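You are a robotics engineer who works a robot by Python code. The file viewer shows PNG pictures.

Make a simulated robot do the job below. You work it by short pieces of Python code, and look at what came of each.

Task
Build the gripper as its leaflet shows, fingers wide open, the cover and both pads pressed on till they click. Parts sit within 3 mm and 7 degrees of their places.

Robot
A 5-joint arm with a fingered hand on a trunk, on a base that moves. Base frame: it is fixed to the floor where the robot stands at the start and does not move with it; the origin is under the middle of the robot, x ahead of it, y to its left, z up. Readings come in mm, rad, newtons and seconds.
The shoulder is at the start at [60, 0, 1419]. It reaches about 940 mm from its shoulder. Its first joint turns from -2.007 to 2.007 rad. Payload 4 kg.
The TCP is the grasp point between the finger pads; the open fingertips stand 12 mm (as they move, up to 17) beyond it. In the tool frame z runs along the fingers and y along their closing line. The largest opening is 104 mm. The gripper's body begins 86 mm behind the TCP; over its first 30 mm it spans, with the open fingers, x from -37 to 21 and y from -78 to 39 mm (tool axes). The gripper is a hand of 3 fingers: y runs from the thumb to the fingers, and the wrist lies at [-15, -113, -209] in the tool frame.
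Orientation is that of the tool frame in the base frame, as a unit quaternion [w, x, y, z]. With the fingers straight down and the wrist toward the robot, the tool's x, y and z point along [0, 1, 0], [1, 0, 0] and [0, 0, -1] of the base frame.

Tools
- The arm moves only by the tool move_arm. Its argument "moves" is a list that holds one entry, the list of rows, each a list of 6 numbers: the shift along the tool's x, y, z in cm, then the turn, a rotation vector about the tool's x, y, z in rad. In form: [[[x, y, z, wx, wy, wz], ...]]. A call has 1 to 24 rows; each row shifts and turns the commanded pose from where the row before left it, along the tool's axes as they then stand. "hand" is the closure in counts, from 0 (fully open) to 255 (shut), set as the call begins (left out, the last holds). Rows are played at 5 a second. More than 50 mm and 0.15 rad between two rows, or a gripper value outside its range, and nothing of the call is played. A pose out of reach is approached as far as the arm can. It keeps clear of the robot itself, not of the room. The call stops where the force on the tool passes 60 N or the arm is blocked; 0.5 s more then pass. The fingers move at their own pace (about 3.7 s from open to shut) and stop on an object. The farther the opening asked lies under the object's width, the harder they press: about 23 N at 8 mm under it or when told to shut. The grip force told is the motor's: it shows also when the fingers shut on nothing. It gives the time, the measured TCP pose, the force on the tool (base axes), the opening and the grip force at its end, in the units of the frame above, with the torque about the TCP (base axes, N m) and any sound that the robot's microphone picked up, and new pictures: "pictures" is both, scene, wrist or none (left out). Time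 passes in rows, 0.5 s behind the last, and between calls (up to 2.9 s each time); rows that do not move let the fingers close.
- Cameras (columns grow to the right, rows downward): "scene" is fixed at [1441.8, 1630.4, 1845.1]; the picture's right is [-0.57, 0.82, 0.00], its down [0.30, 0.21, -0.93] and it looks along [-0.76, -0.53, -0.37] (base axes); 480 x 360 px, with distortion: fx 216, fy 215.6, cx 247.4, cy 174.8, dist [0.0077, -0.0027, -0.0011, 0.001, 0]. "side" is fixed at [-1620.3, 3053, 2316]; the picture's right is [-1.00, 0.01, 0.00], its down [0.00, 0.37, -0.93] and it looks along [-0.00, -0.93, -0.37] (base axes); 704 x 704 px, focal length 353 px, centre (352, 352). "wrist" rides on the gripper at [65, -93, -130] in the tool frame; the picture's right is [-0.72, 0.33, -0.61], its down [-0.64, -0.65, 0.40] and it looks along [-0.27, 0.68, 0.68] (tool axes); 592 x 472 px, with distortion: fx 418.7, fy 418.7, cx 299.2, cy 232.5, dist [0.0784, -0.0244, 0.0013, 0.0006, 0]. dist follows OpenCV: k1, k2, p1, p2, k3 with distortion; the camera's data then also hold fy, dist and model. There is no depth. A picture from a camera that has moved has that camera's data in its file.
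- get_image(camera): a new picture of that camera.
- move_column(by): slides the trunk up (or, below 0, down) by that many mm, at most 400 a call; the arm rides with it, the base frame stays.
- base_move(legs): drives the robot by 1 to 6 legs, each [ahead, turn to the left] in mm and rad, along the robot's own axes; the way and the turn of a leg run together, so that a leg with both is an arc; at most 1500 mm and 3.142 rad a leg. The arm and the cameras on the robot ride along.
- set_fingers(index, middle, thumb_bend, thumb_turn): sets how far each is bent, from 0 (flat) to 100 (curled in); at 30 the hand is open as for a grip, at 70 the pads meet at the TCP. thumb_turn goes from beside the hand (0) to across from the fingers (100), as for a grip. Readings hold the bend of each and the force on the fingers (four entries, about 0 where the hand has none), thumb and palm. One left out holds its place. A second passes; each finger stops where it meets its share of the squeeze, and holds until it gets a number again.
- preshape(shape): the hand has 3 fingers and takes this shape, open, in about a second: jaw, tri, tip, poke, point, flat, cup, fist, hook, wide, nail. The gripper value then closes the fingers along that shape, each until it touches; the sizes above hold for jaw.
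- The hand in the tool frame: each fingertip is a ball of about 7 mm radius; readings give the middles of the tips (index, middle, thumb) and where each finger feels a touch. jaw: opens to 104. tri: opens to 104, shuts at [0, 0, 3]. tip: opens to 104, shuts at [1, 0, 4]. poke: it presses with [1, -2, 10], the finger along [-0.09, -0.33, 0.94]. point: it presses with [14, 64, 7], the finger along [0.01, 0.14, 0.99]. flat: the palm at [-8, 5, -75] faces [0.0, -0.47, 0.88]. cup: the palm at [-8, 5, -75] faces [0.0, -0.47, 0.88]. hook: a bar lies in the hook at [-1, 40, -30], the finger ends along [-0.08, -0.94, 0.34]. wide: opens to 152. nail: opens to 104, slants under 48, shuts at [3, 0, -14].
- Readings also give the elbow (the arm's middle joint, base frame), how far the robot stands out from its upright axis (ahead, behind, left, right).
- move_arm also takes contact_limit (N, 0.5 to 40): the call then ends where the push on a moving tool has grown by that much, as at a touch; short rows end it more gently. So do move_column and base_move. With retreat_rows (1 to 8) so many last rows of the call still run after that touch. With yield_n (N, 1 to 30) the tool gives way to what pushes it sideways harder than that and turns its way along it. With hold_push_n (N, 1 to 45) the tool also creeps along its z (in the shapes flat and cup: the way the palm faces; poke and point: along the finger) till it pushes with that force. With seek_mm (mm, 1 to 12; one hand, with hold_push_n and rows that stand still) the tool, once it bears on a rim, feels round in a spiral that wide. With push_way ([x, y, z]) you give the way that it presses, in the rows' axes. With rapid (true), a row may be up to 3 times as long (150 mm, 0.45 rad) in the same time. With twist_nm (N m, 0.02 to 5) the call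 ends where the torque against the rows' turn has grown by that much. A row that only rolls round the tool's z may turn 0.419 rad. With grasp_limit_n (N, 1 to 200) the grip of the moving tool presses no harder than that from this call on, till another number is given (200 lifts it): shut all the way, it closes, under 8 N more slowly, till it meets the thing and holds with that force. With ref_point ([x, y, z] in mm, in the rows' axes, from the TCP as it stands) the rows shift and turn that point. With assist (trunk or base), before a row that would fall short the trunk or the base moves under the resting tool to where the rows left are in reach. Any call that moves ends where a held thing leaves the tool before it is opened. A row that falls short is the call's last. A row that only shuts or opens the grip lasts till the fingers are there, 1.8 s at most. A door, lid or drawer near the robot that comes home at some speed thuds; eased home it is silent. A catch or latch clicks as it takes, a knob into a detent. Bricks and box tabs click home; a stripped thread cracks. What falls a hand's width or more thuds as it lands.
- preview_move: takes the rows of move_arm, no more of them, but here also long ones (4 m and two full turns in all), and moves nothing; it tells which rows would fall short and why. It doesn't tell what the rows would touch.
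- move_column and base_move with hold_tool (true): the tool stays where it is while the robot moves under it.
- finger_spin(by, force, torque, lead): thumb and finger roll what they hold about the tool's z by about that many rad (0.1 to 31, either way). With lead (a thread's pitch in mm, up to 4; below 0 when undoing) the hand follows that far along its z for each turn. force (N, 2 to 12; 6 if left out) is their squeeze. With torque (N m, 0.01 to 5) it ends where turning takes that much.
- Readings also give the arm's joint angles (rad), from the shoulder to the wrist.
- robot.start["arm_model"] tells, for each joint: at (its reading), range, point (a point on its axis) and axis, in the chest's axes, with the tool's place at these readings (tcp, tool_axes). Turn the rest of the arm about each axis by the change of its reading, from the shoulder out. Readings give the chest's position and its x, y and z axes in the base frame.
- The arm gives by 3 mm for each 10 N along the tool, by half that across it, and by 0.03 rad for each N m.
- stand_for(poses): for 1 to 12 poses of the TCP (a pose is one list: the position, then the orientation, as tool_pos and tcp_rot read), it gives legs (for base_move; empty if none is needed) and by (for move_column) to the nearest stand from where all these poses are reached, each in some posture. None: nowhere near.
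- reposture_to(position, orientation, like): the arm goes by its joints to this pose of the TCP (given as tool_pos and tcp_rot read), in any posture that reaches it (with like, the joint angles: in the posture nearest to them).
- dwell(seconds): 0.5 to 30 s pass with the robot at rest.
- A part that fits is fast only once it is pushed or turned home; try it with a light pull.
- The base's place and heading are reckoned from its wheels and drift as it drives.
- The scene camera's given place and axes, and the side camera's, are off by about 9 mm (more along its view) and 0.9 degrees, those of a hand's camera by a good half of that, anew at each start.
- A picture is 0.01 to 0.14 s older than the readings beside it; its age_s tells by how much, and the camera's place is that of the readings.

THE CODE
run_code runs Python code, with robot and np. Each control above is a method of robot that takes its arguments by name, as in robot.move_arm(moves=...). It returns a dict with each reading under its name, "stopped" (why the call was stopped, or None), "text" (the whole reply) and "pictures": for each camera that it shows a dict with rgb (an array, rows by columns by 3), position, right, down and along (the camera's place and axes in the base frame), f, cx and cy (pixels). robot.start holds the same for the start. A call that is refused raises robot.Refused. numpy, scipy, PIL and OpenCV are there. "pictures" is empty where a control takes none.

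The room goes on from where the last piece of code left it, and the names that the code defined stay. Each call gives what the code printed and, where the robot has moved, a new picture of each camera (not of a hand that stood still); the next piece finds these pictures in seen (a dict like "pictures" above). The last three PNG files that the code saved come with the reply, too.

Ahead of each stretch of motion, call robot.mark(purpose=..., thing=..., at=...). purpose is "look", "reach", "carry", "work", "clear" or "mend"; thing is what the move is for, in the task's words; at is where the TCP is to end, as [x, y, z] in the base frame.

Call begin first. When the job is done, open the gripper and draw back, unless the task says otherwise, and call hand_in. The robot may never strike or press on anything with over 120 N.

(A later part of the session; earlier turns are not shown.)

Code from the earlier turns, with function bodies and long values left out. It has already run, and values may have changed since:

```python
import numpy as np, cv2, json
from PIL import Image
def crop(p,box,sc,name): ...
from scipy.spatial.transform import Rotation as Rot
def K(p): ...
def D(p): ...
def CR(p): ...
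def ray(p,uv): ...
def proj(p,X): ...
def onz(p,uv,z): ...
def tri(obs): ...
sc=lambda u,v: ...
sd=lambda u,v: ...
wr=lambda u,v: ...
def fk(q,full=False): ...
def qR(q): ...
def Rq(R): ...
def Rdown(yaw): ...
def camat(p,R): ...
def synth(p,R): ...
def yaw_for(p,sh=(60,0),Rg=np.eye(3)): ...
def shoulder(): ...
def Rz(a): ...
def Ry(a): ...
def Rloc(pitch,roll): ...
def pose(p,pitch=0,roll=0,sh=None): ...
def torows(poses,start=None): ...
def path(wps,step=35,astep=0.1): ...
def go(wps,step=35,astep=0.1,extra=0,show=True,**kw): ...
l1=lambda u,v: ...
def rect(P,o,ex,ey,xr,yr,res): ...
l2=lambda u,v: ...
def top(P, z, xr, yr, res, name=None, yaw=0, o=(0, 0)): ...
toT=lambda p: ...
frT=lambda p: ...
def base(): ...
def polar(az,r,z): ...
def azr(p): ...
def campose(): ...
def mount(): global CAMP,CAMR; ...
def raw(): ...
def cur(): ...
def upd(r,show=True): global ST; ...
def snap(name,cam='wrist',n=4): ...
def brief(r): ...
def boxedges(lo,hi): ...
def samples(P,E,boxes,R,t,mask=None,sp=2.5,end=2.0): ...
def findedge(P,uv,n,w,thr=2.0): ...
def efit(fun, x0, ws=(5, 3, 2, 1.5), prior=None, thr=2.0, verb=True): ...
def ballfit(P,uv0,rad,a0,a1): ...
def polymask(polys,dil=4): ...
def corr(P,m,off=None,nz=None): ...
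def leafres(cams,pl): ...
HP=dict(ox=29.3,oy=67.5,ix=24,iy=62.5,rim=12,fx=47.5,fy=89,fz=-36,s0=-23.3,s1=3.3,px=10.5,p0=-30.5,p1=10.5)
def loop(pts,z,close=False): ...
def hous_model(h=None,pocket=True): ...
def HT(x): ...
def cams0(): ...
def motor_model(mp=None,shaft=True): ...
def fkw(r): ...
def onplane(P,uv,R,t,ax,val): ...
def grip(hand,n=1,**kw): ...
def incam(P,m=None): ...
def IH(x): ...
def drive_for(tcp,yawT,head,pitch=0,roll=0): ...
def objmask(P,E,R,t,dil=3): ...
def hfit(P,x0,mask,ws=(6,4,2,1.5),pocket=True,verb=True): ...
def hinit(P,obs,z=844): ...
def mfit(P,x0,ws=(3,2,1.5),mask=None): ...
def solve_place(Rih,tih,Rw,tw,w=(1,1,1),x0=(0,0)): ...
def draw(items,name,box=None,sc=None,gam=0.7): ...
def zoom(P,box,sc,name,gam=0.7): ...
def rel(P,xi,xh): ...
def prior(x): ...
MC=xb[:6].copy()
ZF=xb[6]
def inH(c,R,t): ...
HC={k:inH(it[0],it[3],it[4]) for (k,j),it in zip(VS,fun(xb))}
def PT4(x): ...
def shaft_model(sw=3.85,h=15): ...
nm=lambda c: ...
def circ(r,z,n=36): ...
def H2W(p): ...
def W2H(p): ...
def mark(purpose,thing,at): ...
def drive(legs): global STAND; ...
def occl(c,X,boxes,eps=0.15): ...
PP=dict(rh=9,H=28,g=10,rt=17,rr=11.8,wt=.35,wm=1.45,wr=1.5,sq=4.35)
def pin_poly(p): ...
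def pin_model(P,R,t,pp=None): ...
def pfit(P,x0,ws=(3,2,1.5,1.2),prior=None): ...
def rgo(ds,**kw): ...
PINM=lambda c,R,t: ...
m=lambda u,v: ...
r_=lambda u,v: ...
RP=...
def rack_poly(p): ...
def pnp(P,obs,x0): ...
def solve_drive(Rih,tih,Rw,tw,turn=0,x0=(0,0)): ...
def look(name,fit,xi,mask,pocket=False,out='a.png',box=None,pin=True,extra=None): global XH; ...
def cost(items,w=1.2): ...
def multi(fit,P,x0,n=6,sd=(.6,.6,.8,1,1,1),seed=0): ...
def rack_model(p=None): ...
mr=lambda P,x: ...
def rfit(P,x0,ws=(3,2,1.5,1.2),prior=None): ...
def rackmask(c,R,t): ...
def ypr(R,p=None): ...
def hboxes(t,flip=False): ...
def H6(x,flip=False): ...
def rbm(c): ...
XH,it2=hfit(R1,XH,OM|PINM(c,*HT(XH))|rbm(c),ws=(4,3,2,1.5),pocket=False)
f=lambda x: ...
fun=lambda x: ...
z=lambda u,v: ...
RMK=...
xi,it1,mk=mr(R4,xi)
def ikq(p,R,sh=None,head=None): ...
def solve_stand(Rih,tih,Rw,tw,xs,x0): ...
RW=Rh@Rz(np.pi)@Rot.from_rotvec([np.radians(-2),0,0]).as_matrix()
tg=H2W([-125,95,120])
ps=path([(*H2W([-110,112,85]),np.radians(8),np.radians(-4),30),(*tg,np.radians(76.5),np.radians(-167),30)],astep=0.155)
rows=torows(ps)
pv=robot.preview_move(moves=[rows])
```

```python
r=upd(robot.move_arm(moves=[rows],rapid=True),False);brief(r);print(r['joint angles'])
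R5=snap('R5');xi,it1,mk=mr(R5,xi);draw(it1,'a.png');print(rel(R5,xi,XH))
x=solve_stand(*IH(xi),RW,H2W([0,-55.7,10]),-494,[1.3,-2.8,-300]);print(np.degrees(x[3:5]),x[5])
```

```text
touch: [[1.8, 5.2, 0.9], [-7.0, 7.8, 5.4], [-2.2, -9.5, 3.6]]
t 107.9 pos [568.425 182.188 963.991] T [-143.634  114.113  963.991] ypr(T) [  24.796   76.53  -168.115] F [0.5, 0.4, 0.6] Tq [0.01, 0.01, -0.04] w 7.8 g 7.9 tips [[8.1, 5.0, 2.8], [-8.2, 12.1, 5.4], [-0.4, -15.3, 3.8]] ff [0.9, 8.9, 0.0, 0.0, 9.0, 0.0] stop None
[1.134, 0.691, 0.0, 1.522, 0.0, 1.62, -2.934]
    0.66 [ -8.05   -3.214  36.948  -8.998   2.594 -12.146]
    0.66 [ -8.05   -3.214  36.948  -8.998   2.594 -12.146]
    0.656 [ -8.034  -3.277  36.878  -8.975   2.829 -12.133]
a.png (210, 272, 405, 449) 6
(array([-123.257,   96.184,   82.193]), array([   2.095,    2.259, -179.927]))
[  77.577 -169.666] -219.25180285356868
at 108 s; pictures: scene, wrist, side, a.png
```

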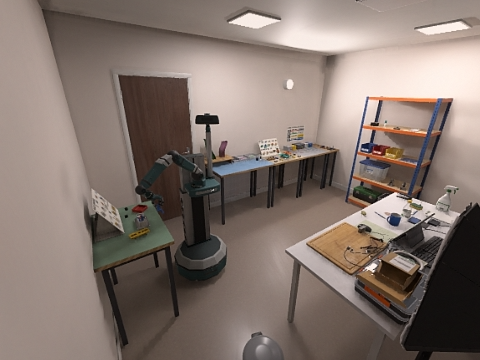

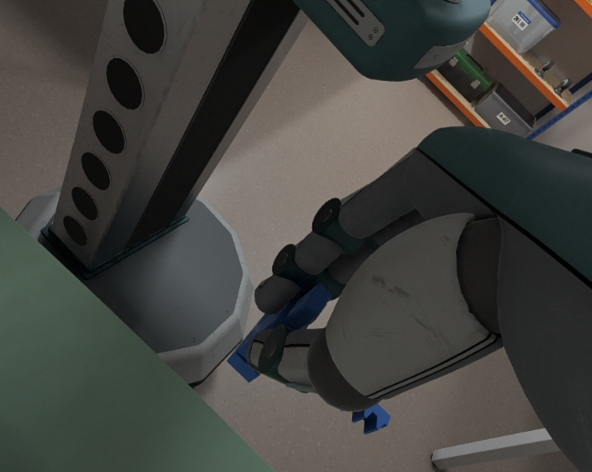

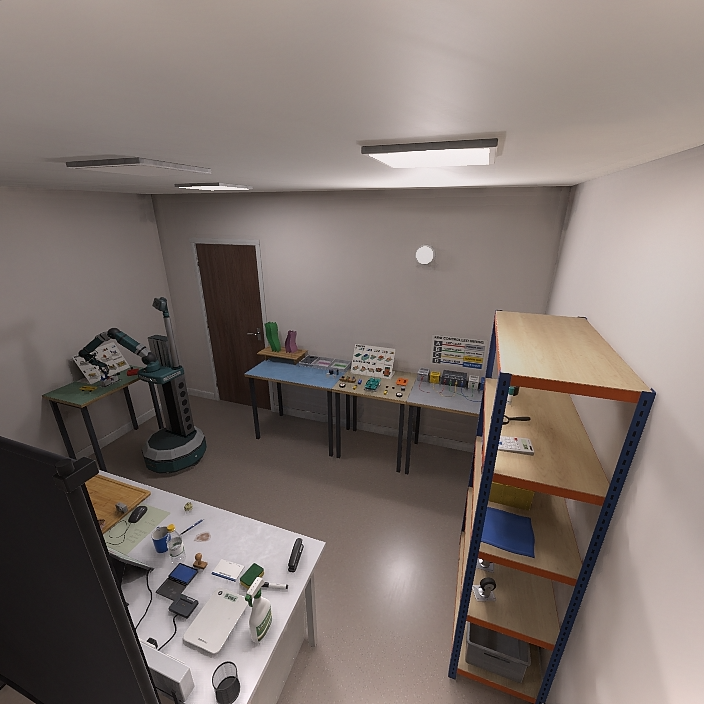

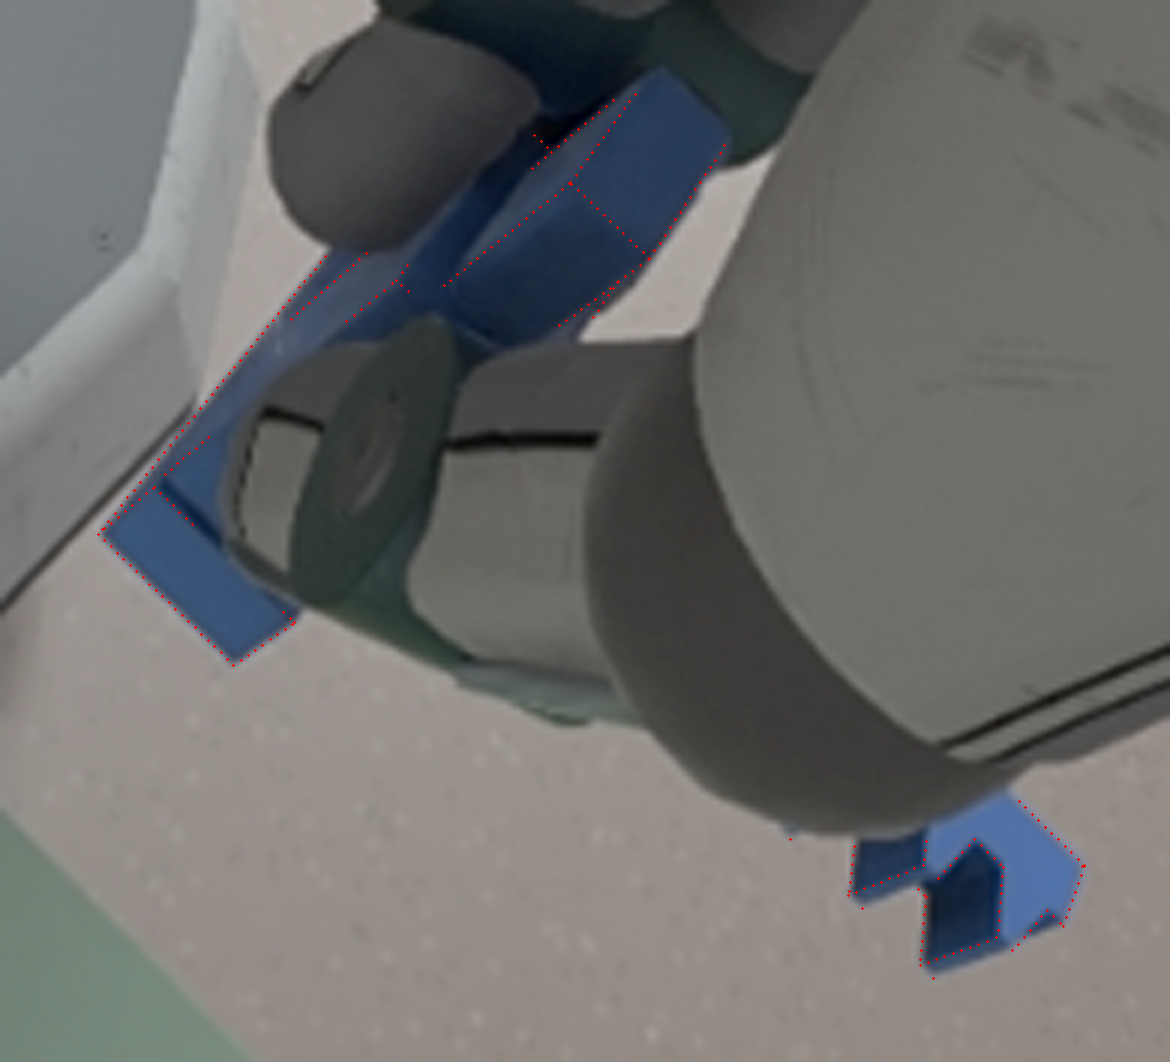

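```python
drive([[-94,0.46],[-94,-0.46]])
R6=snap('R6');xi,it1,mk=mr(R6,xi)
x,e=solve_place(*IH(xi),RW,H2W([-6,-62,42]),w=(.3,1,1),x0=(1.35,-2.93));print(np.degrees(x[3:]),e,ikq(x[:3],pose(x[:3],*x[3:]))+[0,-.11,.214,-.105,0])
```

```text
touch: [[1.9, 5.0, 1.2], [-6.7, 8.1, 5.1], [-2.0, -9.5, 2.9]]
t 111.3 pos [545.117   0.212 963.931] T [-101.736  -64.502  963.931] ypr(T) [  24.998   76.427 -167.829] F [-0.2, -0.8, 0.4] Tq [-0.01, -0.02, -0.01] w 7.2 g 7.9 tips [[8.1, 5.0, 2.8], [-8.2, 12.1, 5.4], [-0.4, -15.3, 3.8]] ff [1.0, 9.2, 0.0, 0.0, 9.2, 0.0] stop None
base H [-503.873 -285.026] 86.39843870357983 shoulder H [-497.017 -224.61   266.961]
    0.642 [ -7.936  -3.176  36.665  -8.788   2.935 -12.06 ]
    0.642 [ -7.936  -3.176  36.665  -8.788   2.935 -12.06 ]
    0.641 [ -7.914  -3.19   36.623  -8.775   2.924 -12.08 ]
[  77.976 -169.522] [0.397 0.012 0.039] [  1.153   1.046   0.992   1.818 645.871]
at 111 s; pictures: scene, wrist, side
```

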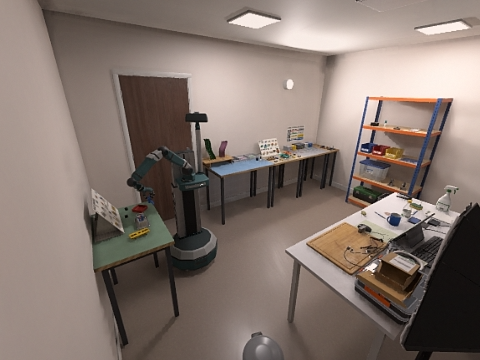

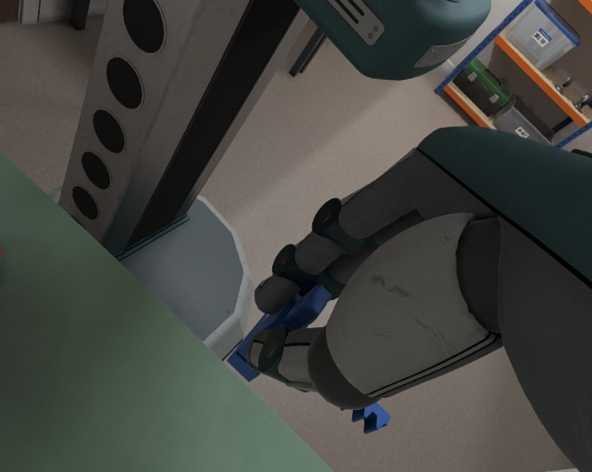

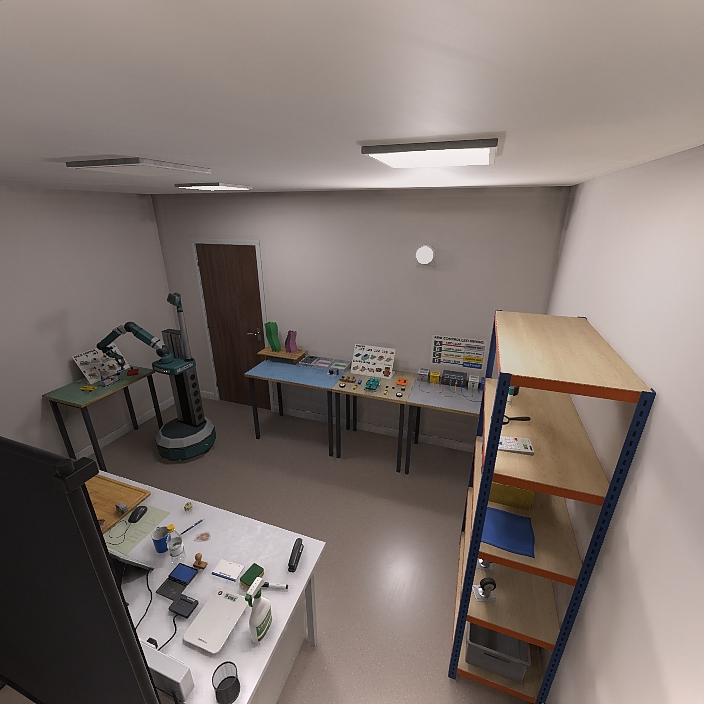

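```python
x,e=solve_place(*IH(xi),RW,H2W([-3,-57,40]),w=(.3,1,1),x0=(1.35,-2.93))
go([x],step=22,show=False)
R7=snap('R7');crop(R7,(0,0,592,472),2.5,'a.png')
```

```text
touch: [[1.5, 5.0, 1.5], [-7.2, 7.2, 5.4], [-1.7, -8.2, 3.4]]
t 112.9 pos [640.614  -0.053 922.476] T [-12.195 -31.306 922.476] ypr(T) [  23.923   78.097 -169.231] F [0.0, 1.0, 0.2] Tq [-0.03, 0.0, -0.01] w 6.8 g 8.1 tips [[8.1, 5.0, 2.8], [-8.2, 12.1, 5.4], [-0.4, -15.3, 3.8]] ff [1.0, 9.3, 0.0, 0.0, 9.3, 0.0] stop None
at 113 s; pictures: scene, wrist, side, a.png
```

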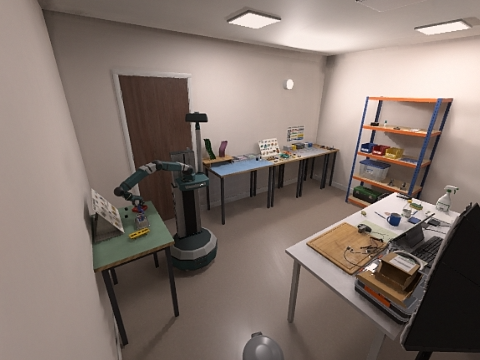

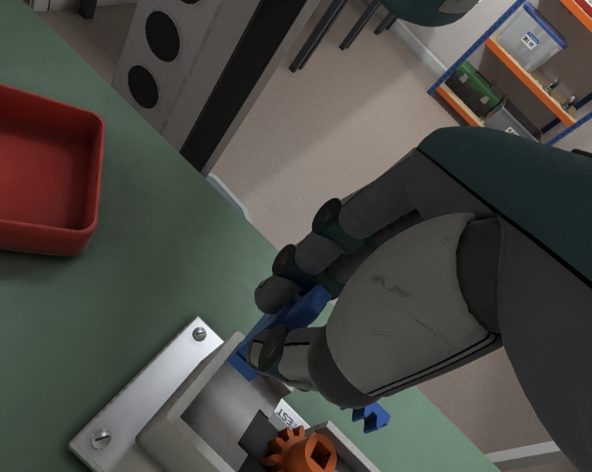

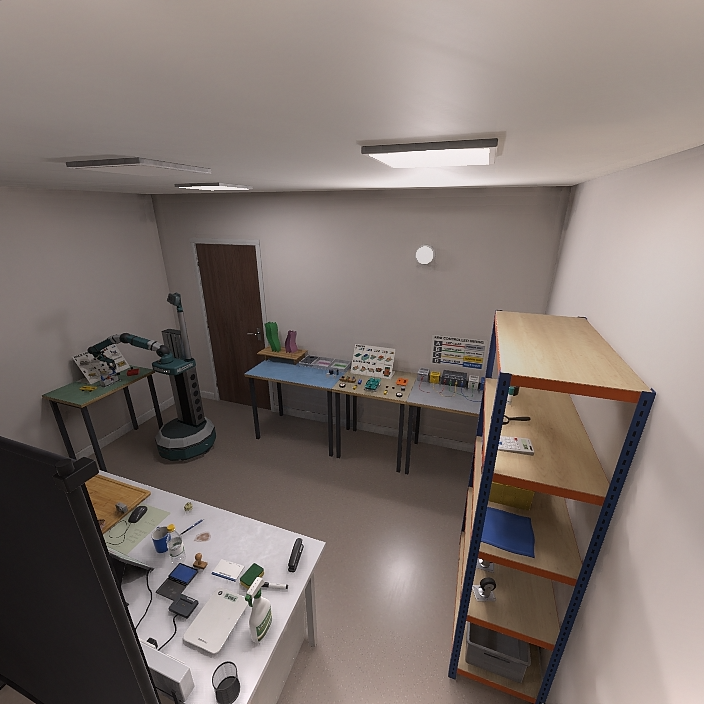

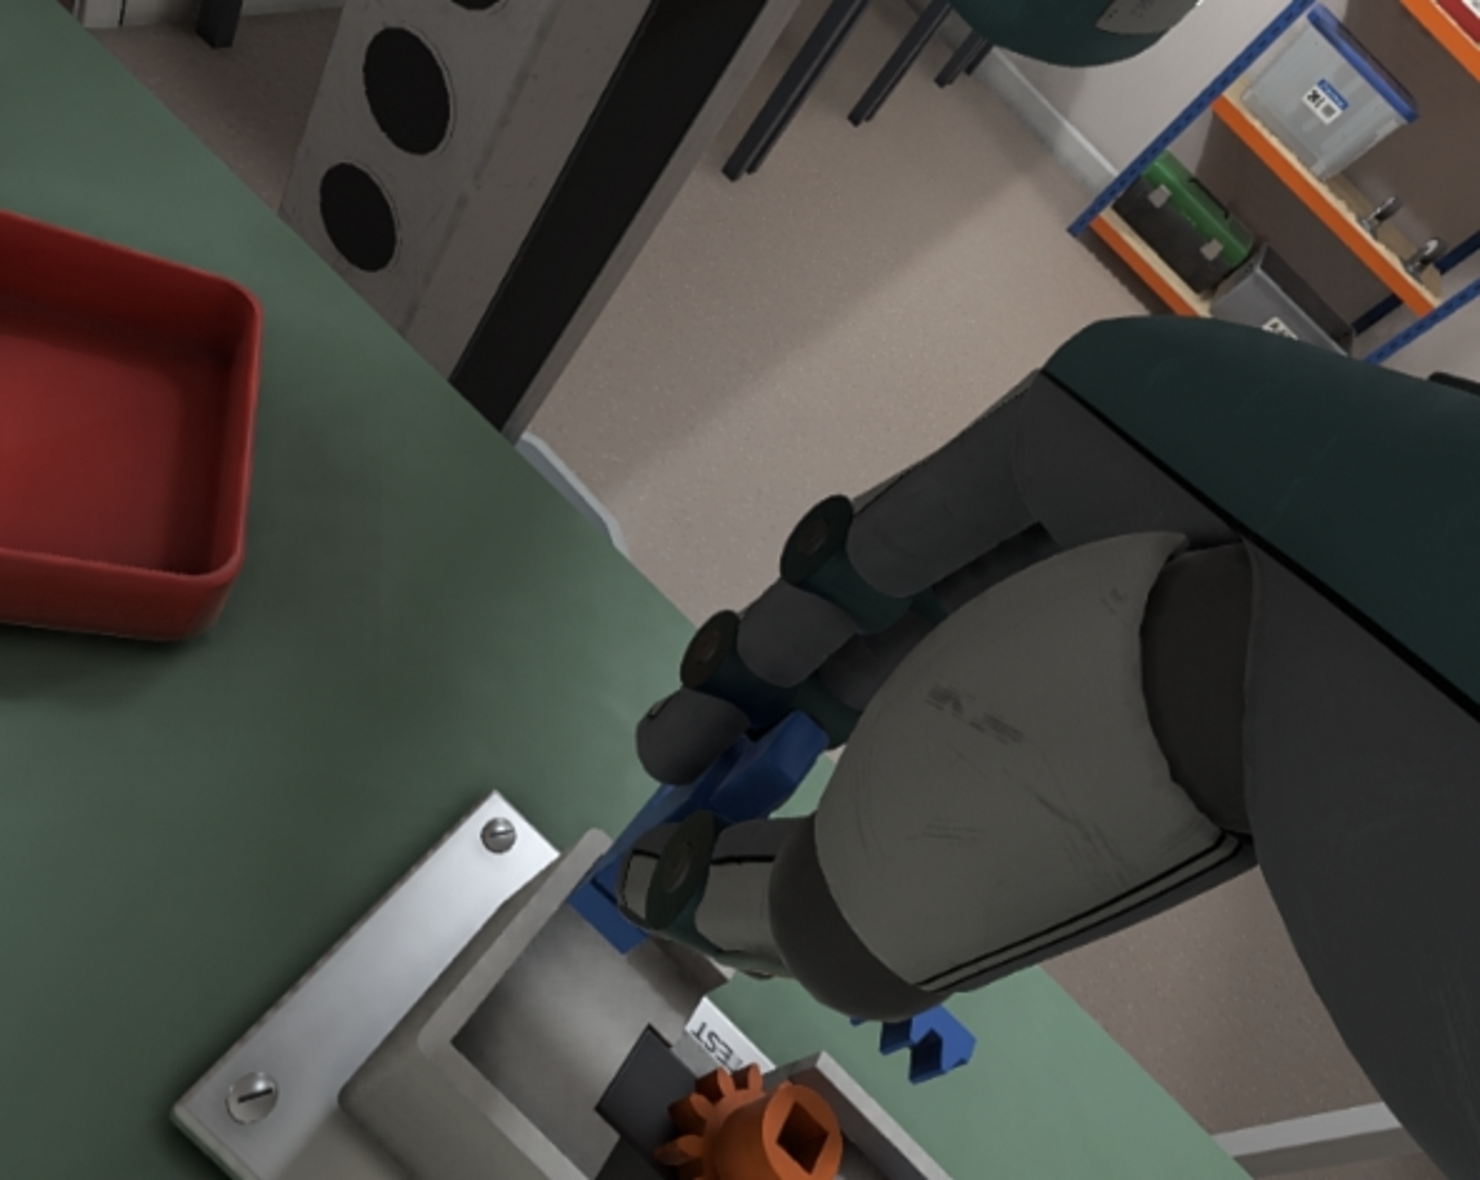

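```python
def hfit(P,x0,mask,ws=(6,4,2,1.5),pocket=True,verb=True):
    c=corr(dict(P,mask=mask),MC);E,B=hous_model(pocket=pocket);R,t=HT(x0)
    if (R.T@(c['position']-t))[0]>0: E=E[:-1]+loop([(-HP['fx'],-HP['fy']),(-HP['fx'],HP['fy'])],HP['fz'])
    fun=lambda x:[(c,E,B,*HT(x))]
    x=efit(fun,x0,ws=ws,verb=verb);return x,fun(x)
m=lambda u,v:(u/2.5-.3,v/2.5-.3)
XH=hinit(R7,[((24.5,-62.4,10.4),m(451,1043)),((10.4,-30.3,0),m(594,1108)),((-10.4,-30.3,0),m(651,1022)),((-29,3,10.4),m(822,1051))],z=ZF);print(XH)
def rel(P,xi,xh):
    Ri,ti=IH(xi);Rh,th=HT(xh);M=Rh.T@P['tR']@Ri
    if M[0,0]<0: M=Rz(np.pi)@M
    return Rh.T@(P['tp']+P['tR']@ti-th),np.degrees(Rot.from_matrix(M).as_rotvec())
R7,xi=look('R7',mr,xi,RMK,pocket=True)
Rh,th=HT(XH);RW=Rh@Rz(np.pi+np.radians(.5))@Rot.from_rotvec([np.radians(-2),0,0]).as_matrix()
x,e=solve_place(*IH(xi),RW,H2W([1.2,-55,15]),w=(.2,1,1),x0=(1.35,-2.93));print(np.degrees(x[3:]),e)
```

```text
[-0.238 -0.519  0.288  0.498 -0.456  0.475  0.527 -0.501]
[-12.495  32.279 844.868   3.461]
    0.622 [ -7.798  -3.123  36.502  -8.7     2.677 -12.068]
    0.622 [ -7.798  -3.122  36.502  -8.7     2.677 -12.068]
    0.614 [ -7.725  -3.188  36.364  -8.697   2.632 -12.149]
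fit [-12.581  31.921 844.758   3.757] 
 sd [0.127 0.038 0.219 0.052] n 253 rms 0.152
REL [ -3.626 -59.774  40.412] [-1.265 -0.275 -0.348]
a.png (148, 271, 405, 472) 5
[  77.642 -169.871] [0.183 0.002 0.008]
at 113 s; pictures: a.png
```

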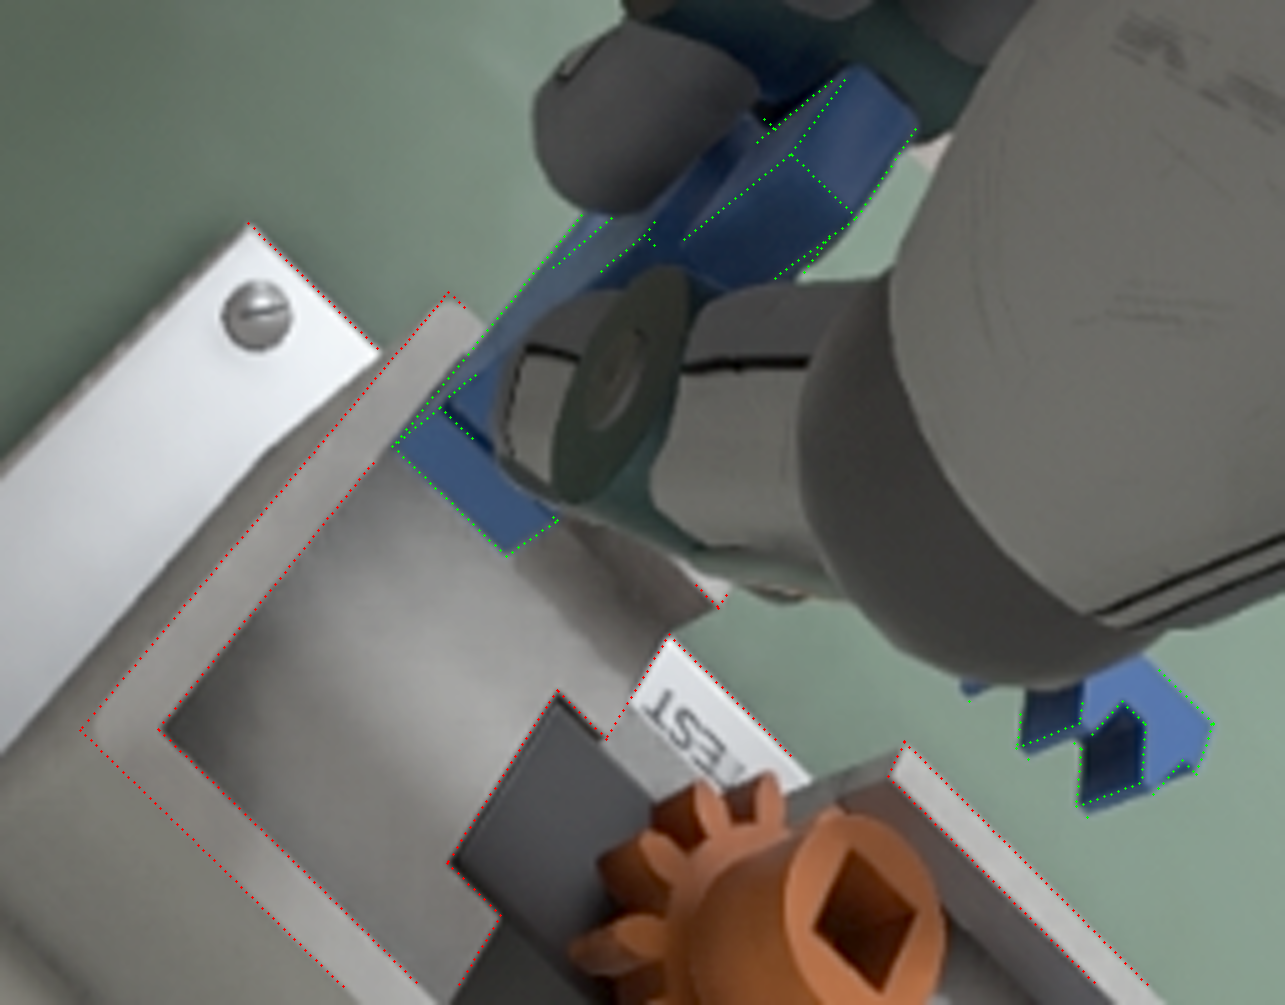

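```python
go([(*(x[:3]+[0,0,15]),*x[3:],7),(*x,6)],show=False)
R8,xi=look('R8',mr,xi,RMK,pocket=True)
c=dict(HC['R8'],mask=RMK);fun=lambda x:[(c,*pin_model(c,*PT4(x)),*PT4(x))];xpp=efit(fun,[0,-.4,0,0],ws=(3,2,1.5),prior=lambda x:[x[2]*3])
```

```text
touch: [[3.5, 4.4, 2.3], [-7.4, 7.4, 5.2], [-1.6, -8.9, 2.6]]
t 114.4 pos [645.543   4.483 896.053] T [ -9.167 -25.332 896.053] ypr(T) [  24.229   77.564 -169.559] F [-0.5, 0.2, 0.4] Tq [0.04, -0.02, -0.01] w 6.2 g 8.2 tips [[8.1, 5.0, 2.8], [-8.2, 12.1, 5.4], [-0.3, -14.2, 2.9]] ff [1.1, 9.1, 0.0, 0.0, 9.0, 0.0] stop None
    0.686 [ -7.363  -2.913  36.56   -8.562   2.148 -13.332]
    0.686 [ -7.36   -2.914  36.556  -8.561   2.145 -13.333]
    0.686 [ -7.358  -2.915  36.553  -8.559   2.14  -13.333]
fit [-12.936  32.821 844.485   3.861] 
 sd [0.162 0.048 0.256 0.058] n 212 rms 0.192
REL [  0.114 -55.152  14.292] [-1.438 -0.284 -1.181]
a.png (167, 271, 439, 472) 4
fit [-0.811 -0.62  -0.028  1.622] 
 sd [0.114 0.098 0.16  0.277] n 115 rms 0.276
at 114 s; pictures: scene, wrist, side, a.png
```

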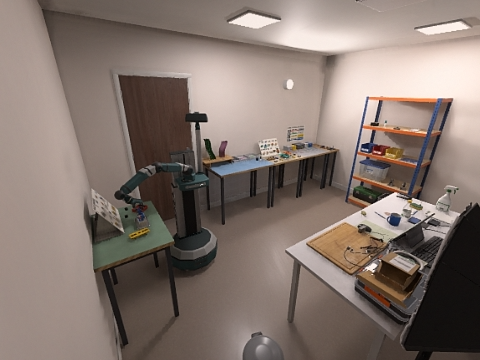

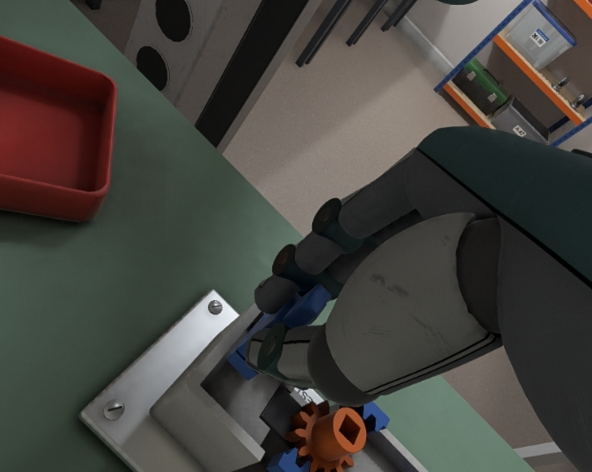

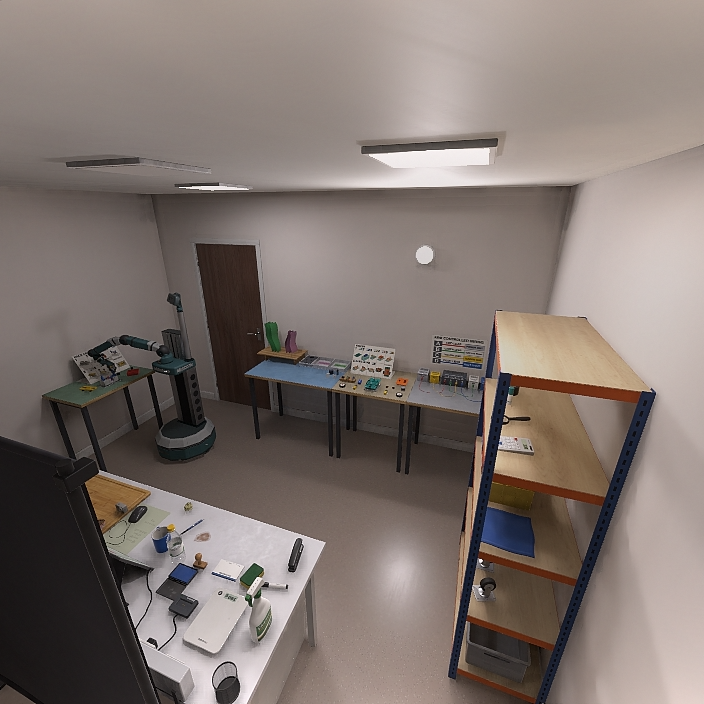

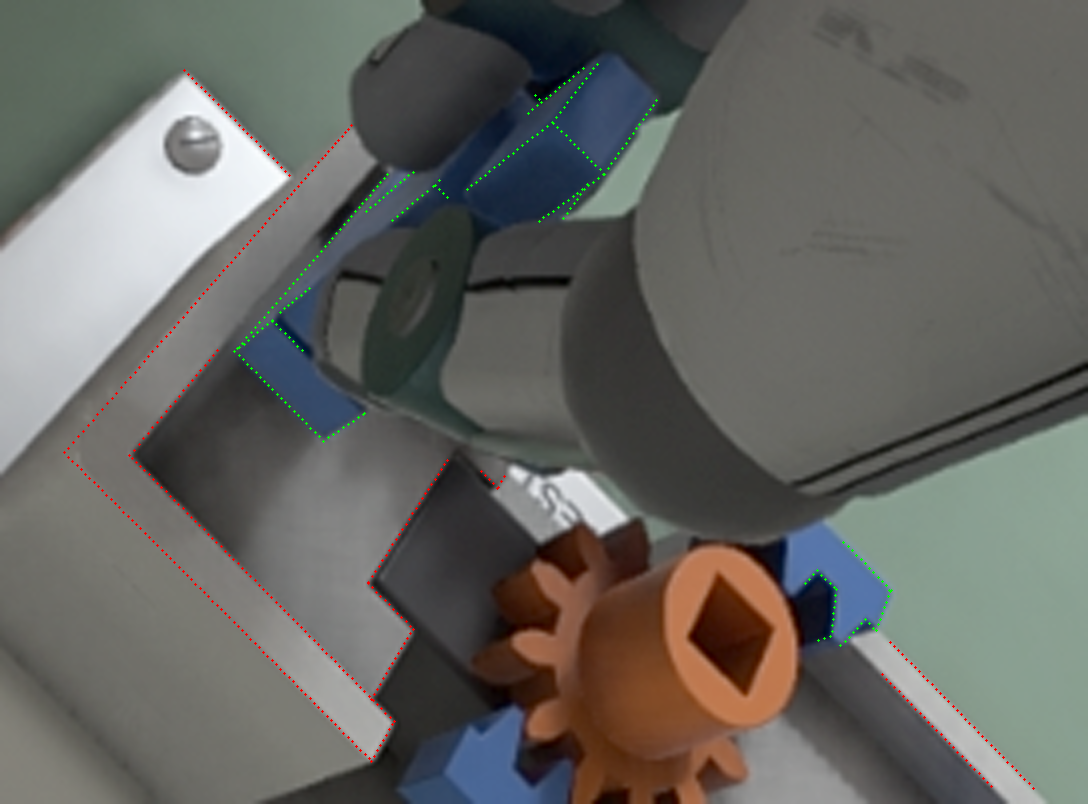

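```python
def overlap(rx,ry,pp):
    a=np.zeros((800,800),np.uint8);b=a.copy();f=lambda P:((np.array(P)+[30,20])*20).round().astype(np.int32)
    cv2.fillPoly(a,[f(np.array(pin_poly(PP))@Rz(np.radians(pp[3]))[:2,:2].T+pp[:2])],1);cv2.fillPoly(b,[f(-np.array(rack_poly(RP))+[rx,ry])],1);return (a&b).sum()/400
for rx in(-.4,0,.5): print(rx,[(ry,round(overlap(rx,ry,xpp),1)) for ry in(-57,-56.4,-56,-55.5,-55)])
Rh,th=HT(XH);RW=Rh@Rz(np.pi)@Rot.from_rotvec([np.radians(-2.2),0,0]).as_matrix()
x,e=solve_place(*IH(xi),RW,H2W([1.0,-55.2,8.8]),w=(.2,1,1),x0=(1.35,-2.93));print(np.degrees(x[3:]),e)
go([(*(x[:3]+[0,0,3.5]),*x[3:],3),(*x,1.5)],show=False,contact_limit=3)
R9,xi=look('R9',mr,xi,RMK,pocket=True,extra=rbm)
```

```text
-0.4 [(-57, np.float64(0.0)), (-56.4, np.float64(0.0)), (-56, np.float64(0.5)), (-55.5, np.float64(3.0)), (-55, np.float64(6.8))]
0 [(-57, np.float64(0.0)), (-56.4, np.float64(0.0)), (-56, np.float64(1.2)), (-55.5, np.float64(4.3)), (-55, np.float64(8.7))]
0.5 [(-57, np.float64(0.5)), (-56.4, np.float64(0.9)), (-56, np.float64(2.9)), (-55.5, np.float64(6.5)), (-55, np.float64(11.6))]
[  76.895 -170.983] [-0.335 -0.004 -0.014]
   touch: [[3.2, 3.5, 0.6], [-7.0, 8.0, 5.6], [-1.4, -8.4, 2.6]]
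t 115.5 pos [646.038   3.04  889.193] T [ -8.197 -26.51  889.193] ypr(T) [  24.119   76.968 -171.494] F [0.2, 0.3, 0.4] Tq [0.01, -0.01, 0.03] w 6.1 g 7.6 tips [[8.1, 5.0, 2.8], [-8.2, 12.1, 5.4], [-0.3, -14.2, 2.9]] ff [1.3, 9.2, 0.0, 0.0, 9.1, 0.0] stop None
    0.653 [ -7.488  -2.759  36.731  -8.728   2.049 -13.673]
    0.653 [ -7.488  -2.759  36.731  -8.728   2.049 -13.673]
    0.653 [ -7.487  -2.76   36.729  -8.728   2.049 -13.674]
fit [-12.501  31.859 843.133   3.794] 
 sd [0.148 0.045 0.224 0.053] n 201 rms 0.169
REL [  0.51  -54.432   8.696] [-2.963 -0.292 -0.091]
a.png (171, 266, 439, 472) 4
at 116 s; pictures: scene, wrist, side, a.png
```

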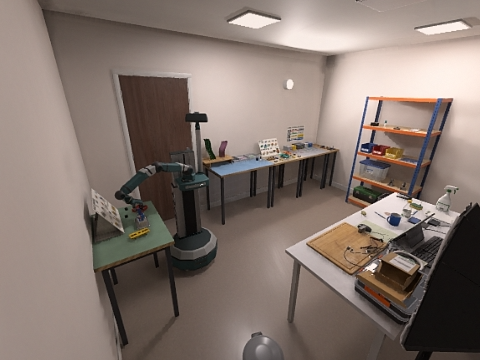

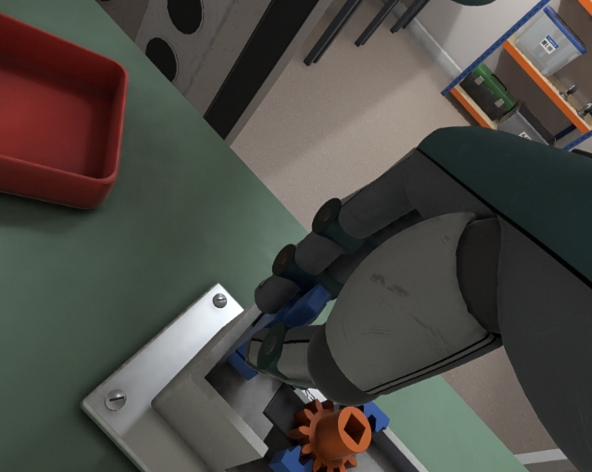

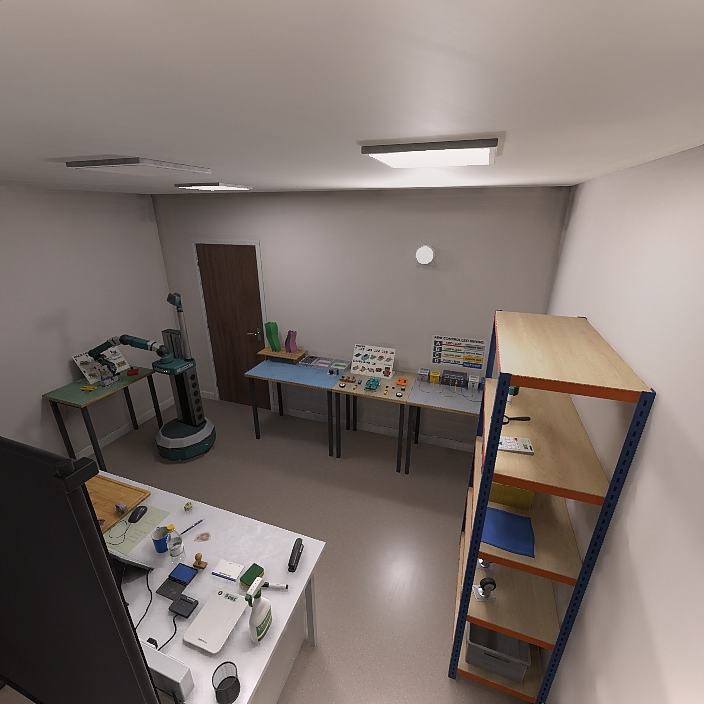

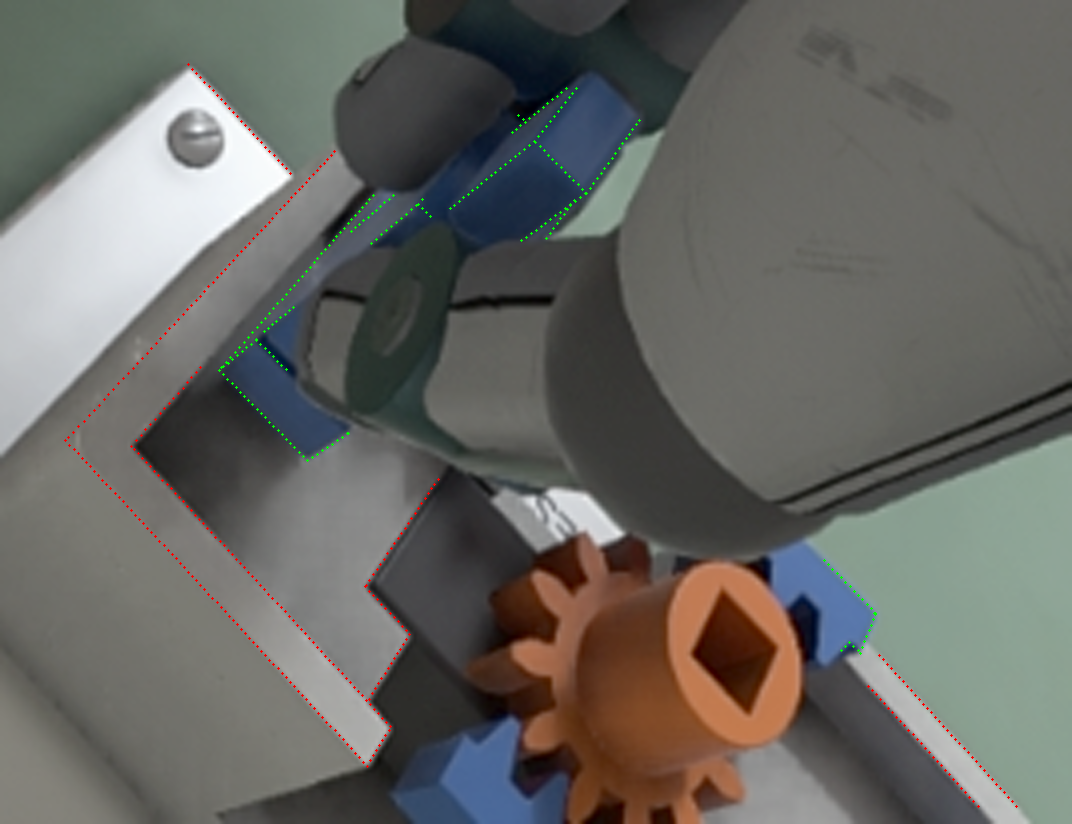

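```python
rgo([(-0.7,-1.9,-0.2),(-0.7,-1.9,-4.5)],step=1.1,contact_limit=2.5)
R10,xj=look('R10',mr,xi,RMK,pocket=True,extra=rbm);print(rel(R10,xi,XH))
Image.fromarray(np.hstack([cv2.resize((255*(P['rgb'][370:470,300:410]/255.)**.7).astype(np.uint8),None,fx=7,fy=7,interpolation=cv2.INTER_CUBIC) for P in(R9,R10)])).save('b.png')
```

```text
touch: [[3.1, 4.2, 1.4], [-6.9, 8.0, 4.8], [-0.4, -9.1, 4.2]]
t 117.2 pos [645.581   1.662 886.549] T [ -8.143 -27.961 886.549] ypr(T) [  23.846   76.876 -171.774] F [1.6, -0.1, 0.1] Tq [-0.05, -0.05, -0.02] w 6.1 g 8.1 tips [[8.1, 5.0, 2.8], [-8.2, 12.1, 5.4], [-0.3, -14.2, 2.9]] ff [1.3, 8.2, 0.0, 0.1, 9.8, 0.0] stop None
    0.613 [ -8.358  -3.383  37.586  -9.463   3.869 -13.678]
    0.582 [ -7.516  -4.189  35.749  -9.458   3.221 -14.111]
    0.493 [ -8.197  -3.715  36.884  -8.835   3.602 -13.331]
fit [-11.534  32.652 844.809   3.872] 
 sd [0.145 0.055 0.215 0.052] n 200 rms 0.172
REL [ -0.223 -55.579   3.431] [-4.105  1.449 -0.165]
a.png (177, 266, 445, 472) 4
(array([ -0.607, -56.48 ,   4.39 ]), array([-3.163, -0.265, -0.227]))
at 117 s; pictures: scene, wrist, side, a.png, b.png
```

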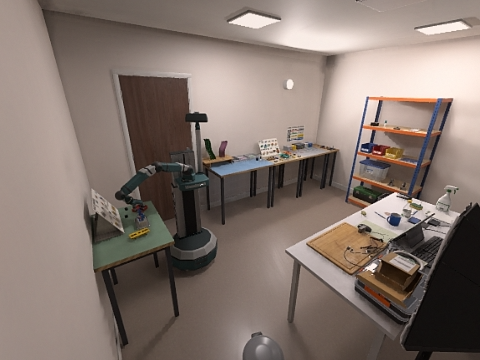

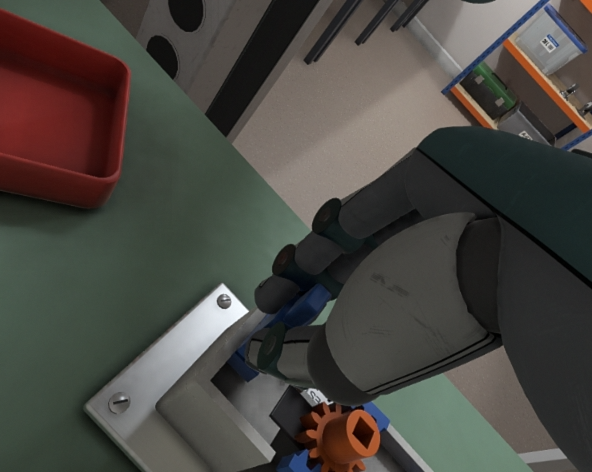

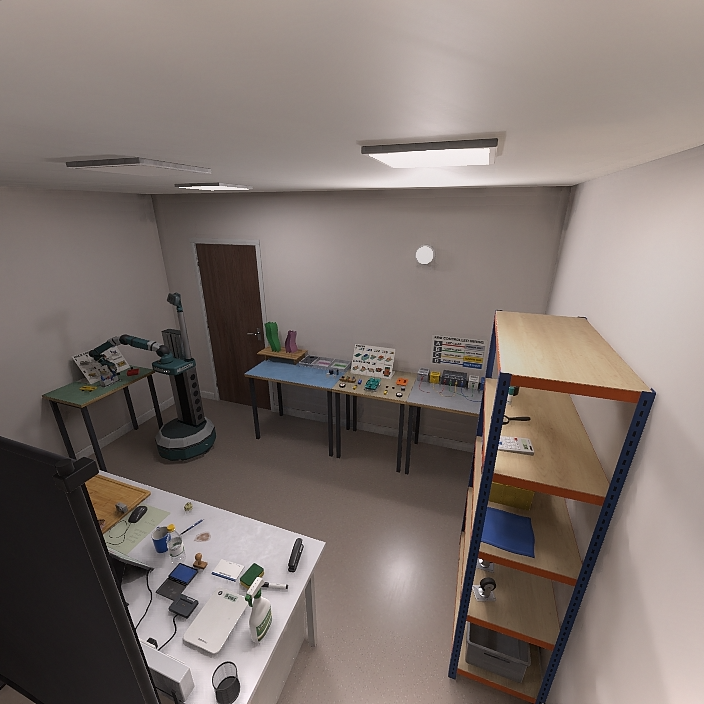

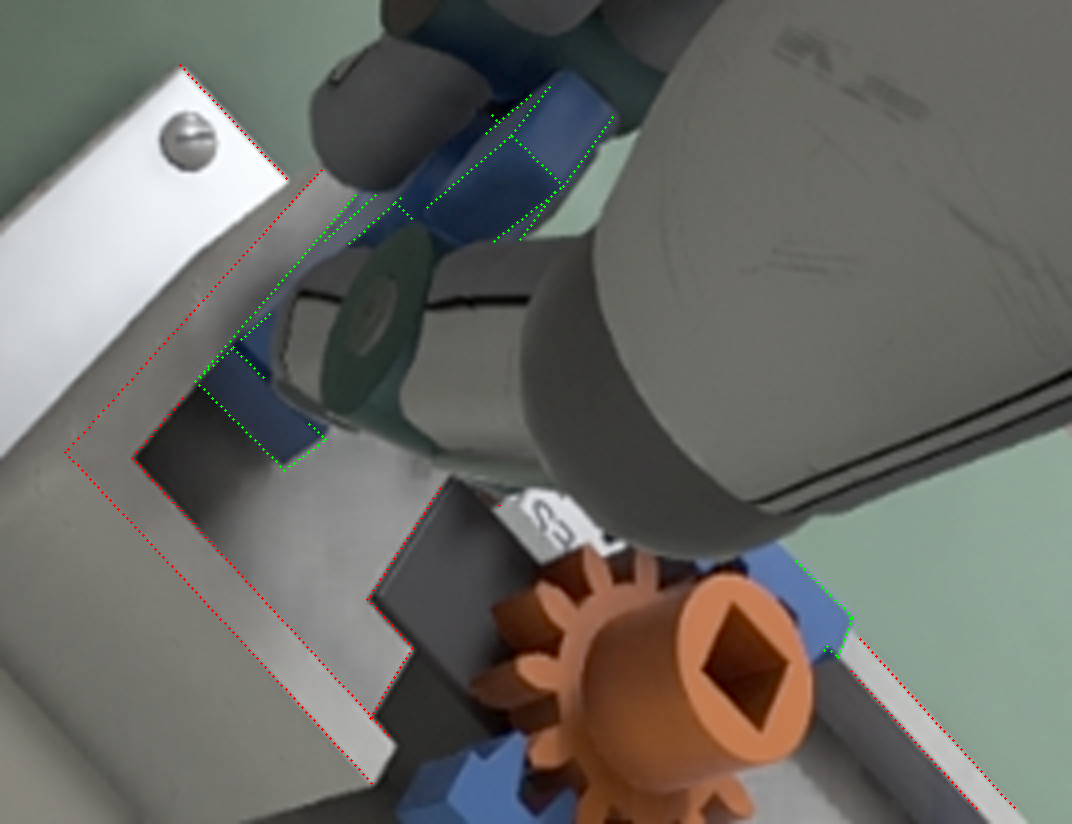

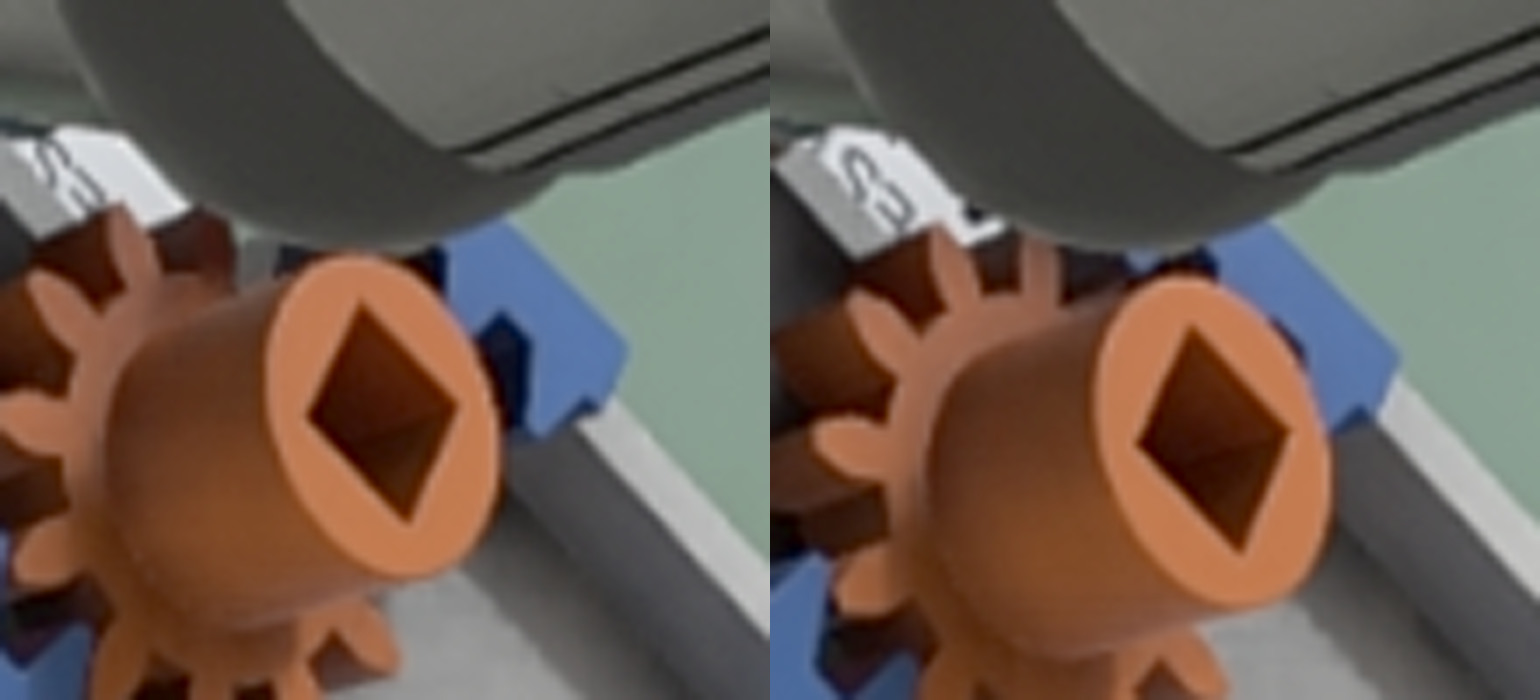

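```python
rgo([(0.4,0.7,-4.4,0,0.3)],step=1.1,contact_limit=3)
R11=snap('R11');zoom(R11,(200,260,420,472),5,'b.png')
p,R=cur();mark('clear','rack (gripper finger)',p+[0,0,50])
rows=[[0]*6]*2+torows(path([(*(p+[0,0,50]),np.radians(76),np.radians(-170))],step=15))
r=upd(robot.move_arm(moves=[rows],hand=150),False);brief(r);print(r['joint angles'])
R12=snap('R12');crop(R12,(0,0,592,472),2.5,'a.png')
```

```text
touch: [[3.2, 3.7, 2.3], [-7.3, 8.4, 5.1], [-1.6, -8.4, 3.0]]
t 118.4 pos [645.355   4.469 882.28 ] T [ -9.338 -25.41  882.28 ] ypr(T) [  23.89    76.833 -171.638] F [-0.1, -0.2, 2.3] Tq [0.01, -0.03, -0.05] w 6.4 g 8.1 tips [[8.1, 5.0, 2.8], [-8.2, 12.1, 5.4], [0.5, -14.1, 2.6]] ff [1.1, 9.6, 0.1, 0.0, 10.0, 0.1] stop None
t 121.1 pos [645.456   4.296 930.495] T [ -9.182 -25.537 930.495] ypr(T) [  24.181   76.183 -170.159] F [-0.3, 0.3, 0.8] Tq [0.01, -0.01, -0.01] w 41.9 g 0.1 tips [[8.4, 28.8, 3.7], [-9.0, 28.7, 4.0], [0.3, -28.8, 2.8]] ff [0.0, 0.0, 0.0, 0.1, 0.0, 0.0] stop None
[1.143, 1.042, 0.0, 0.967, 0.0, 1.817, -2.969]
at 121 s; pictures: scene, wrist, side, b.png, a.png
```

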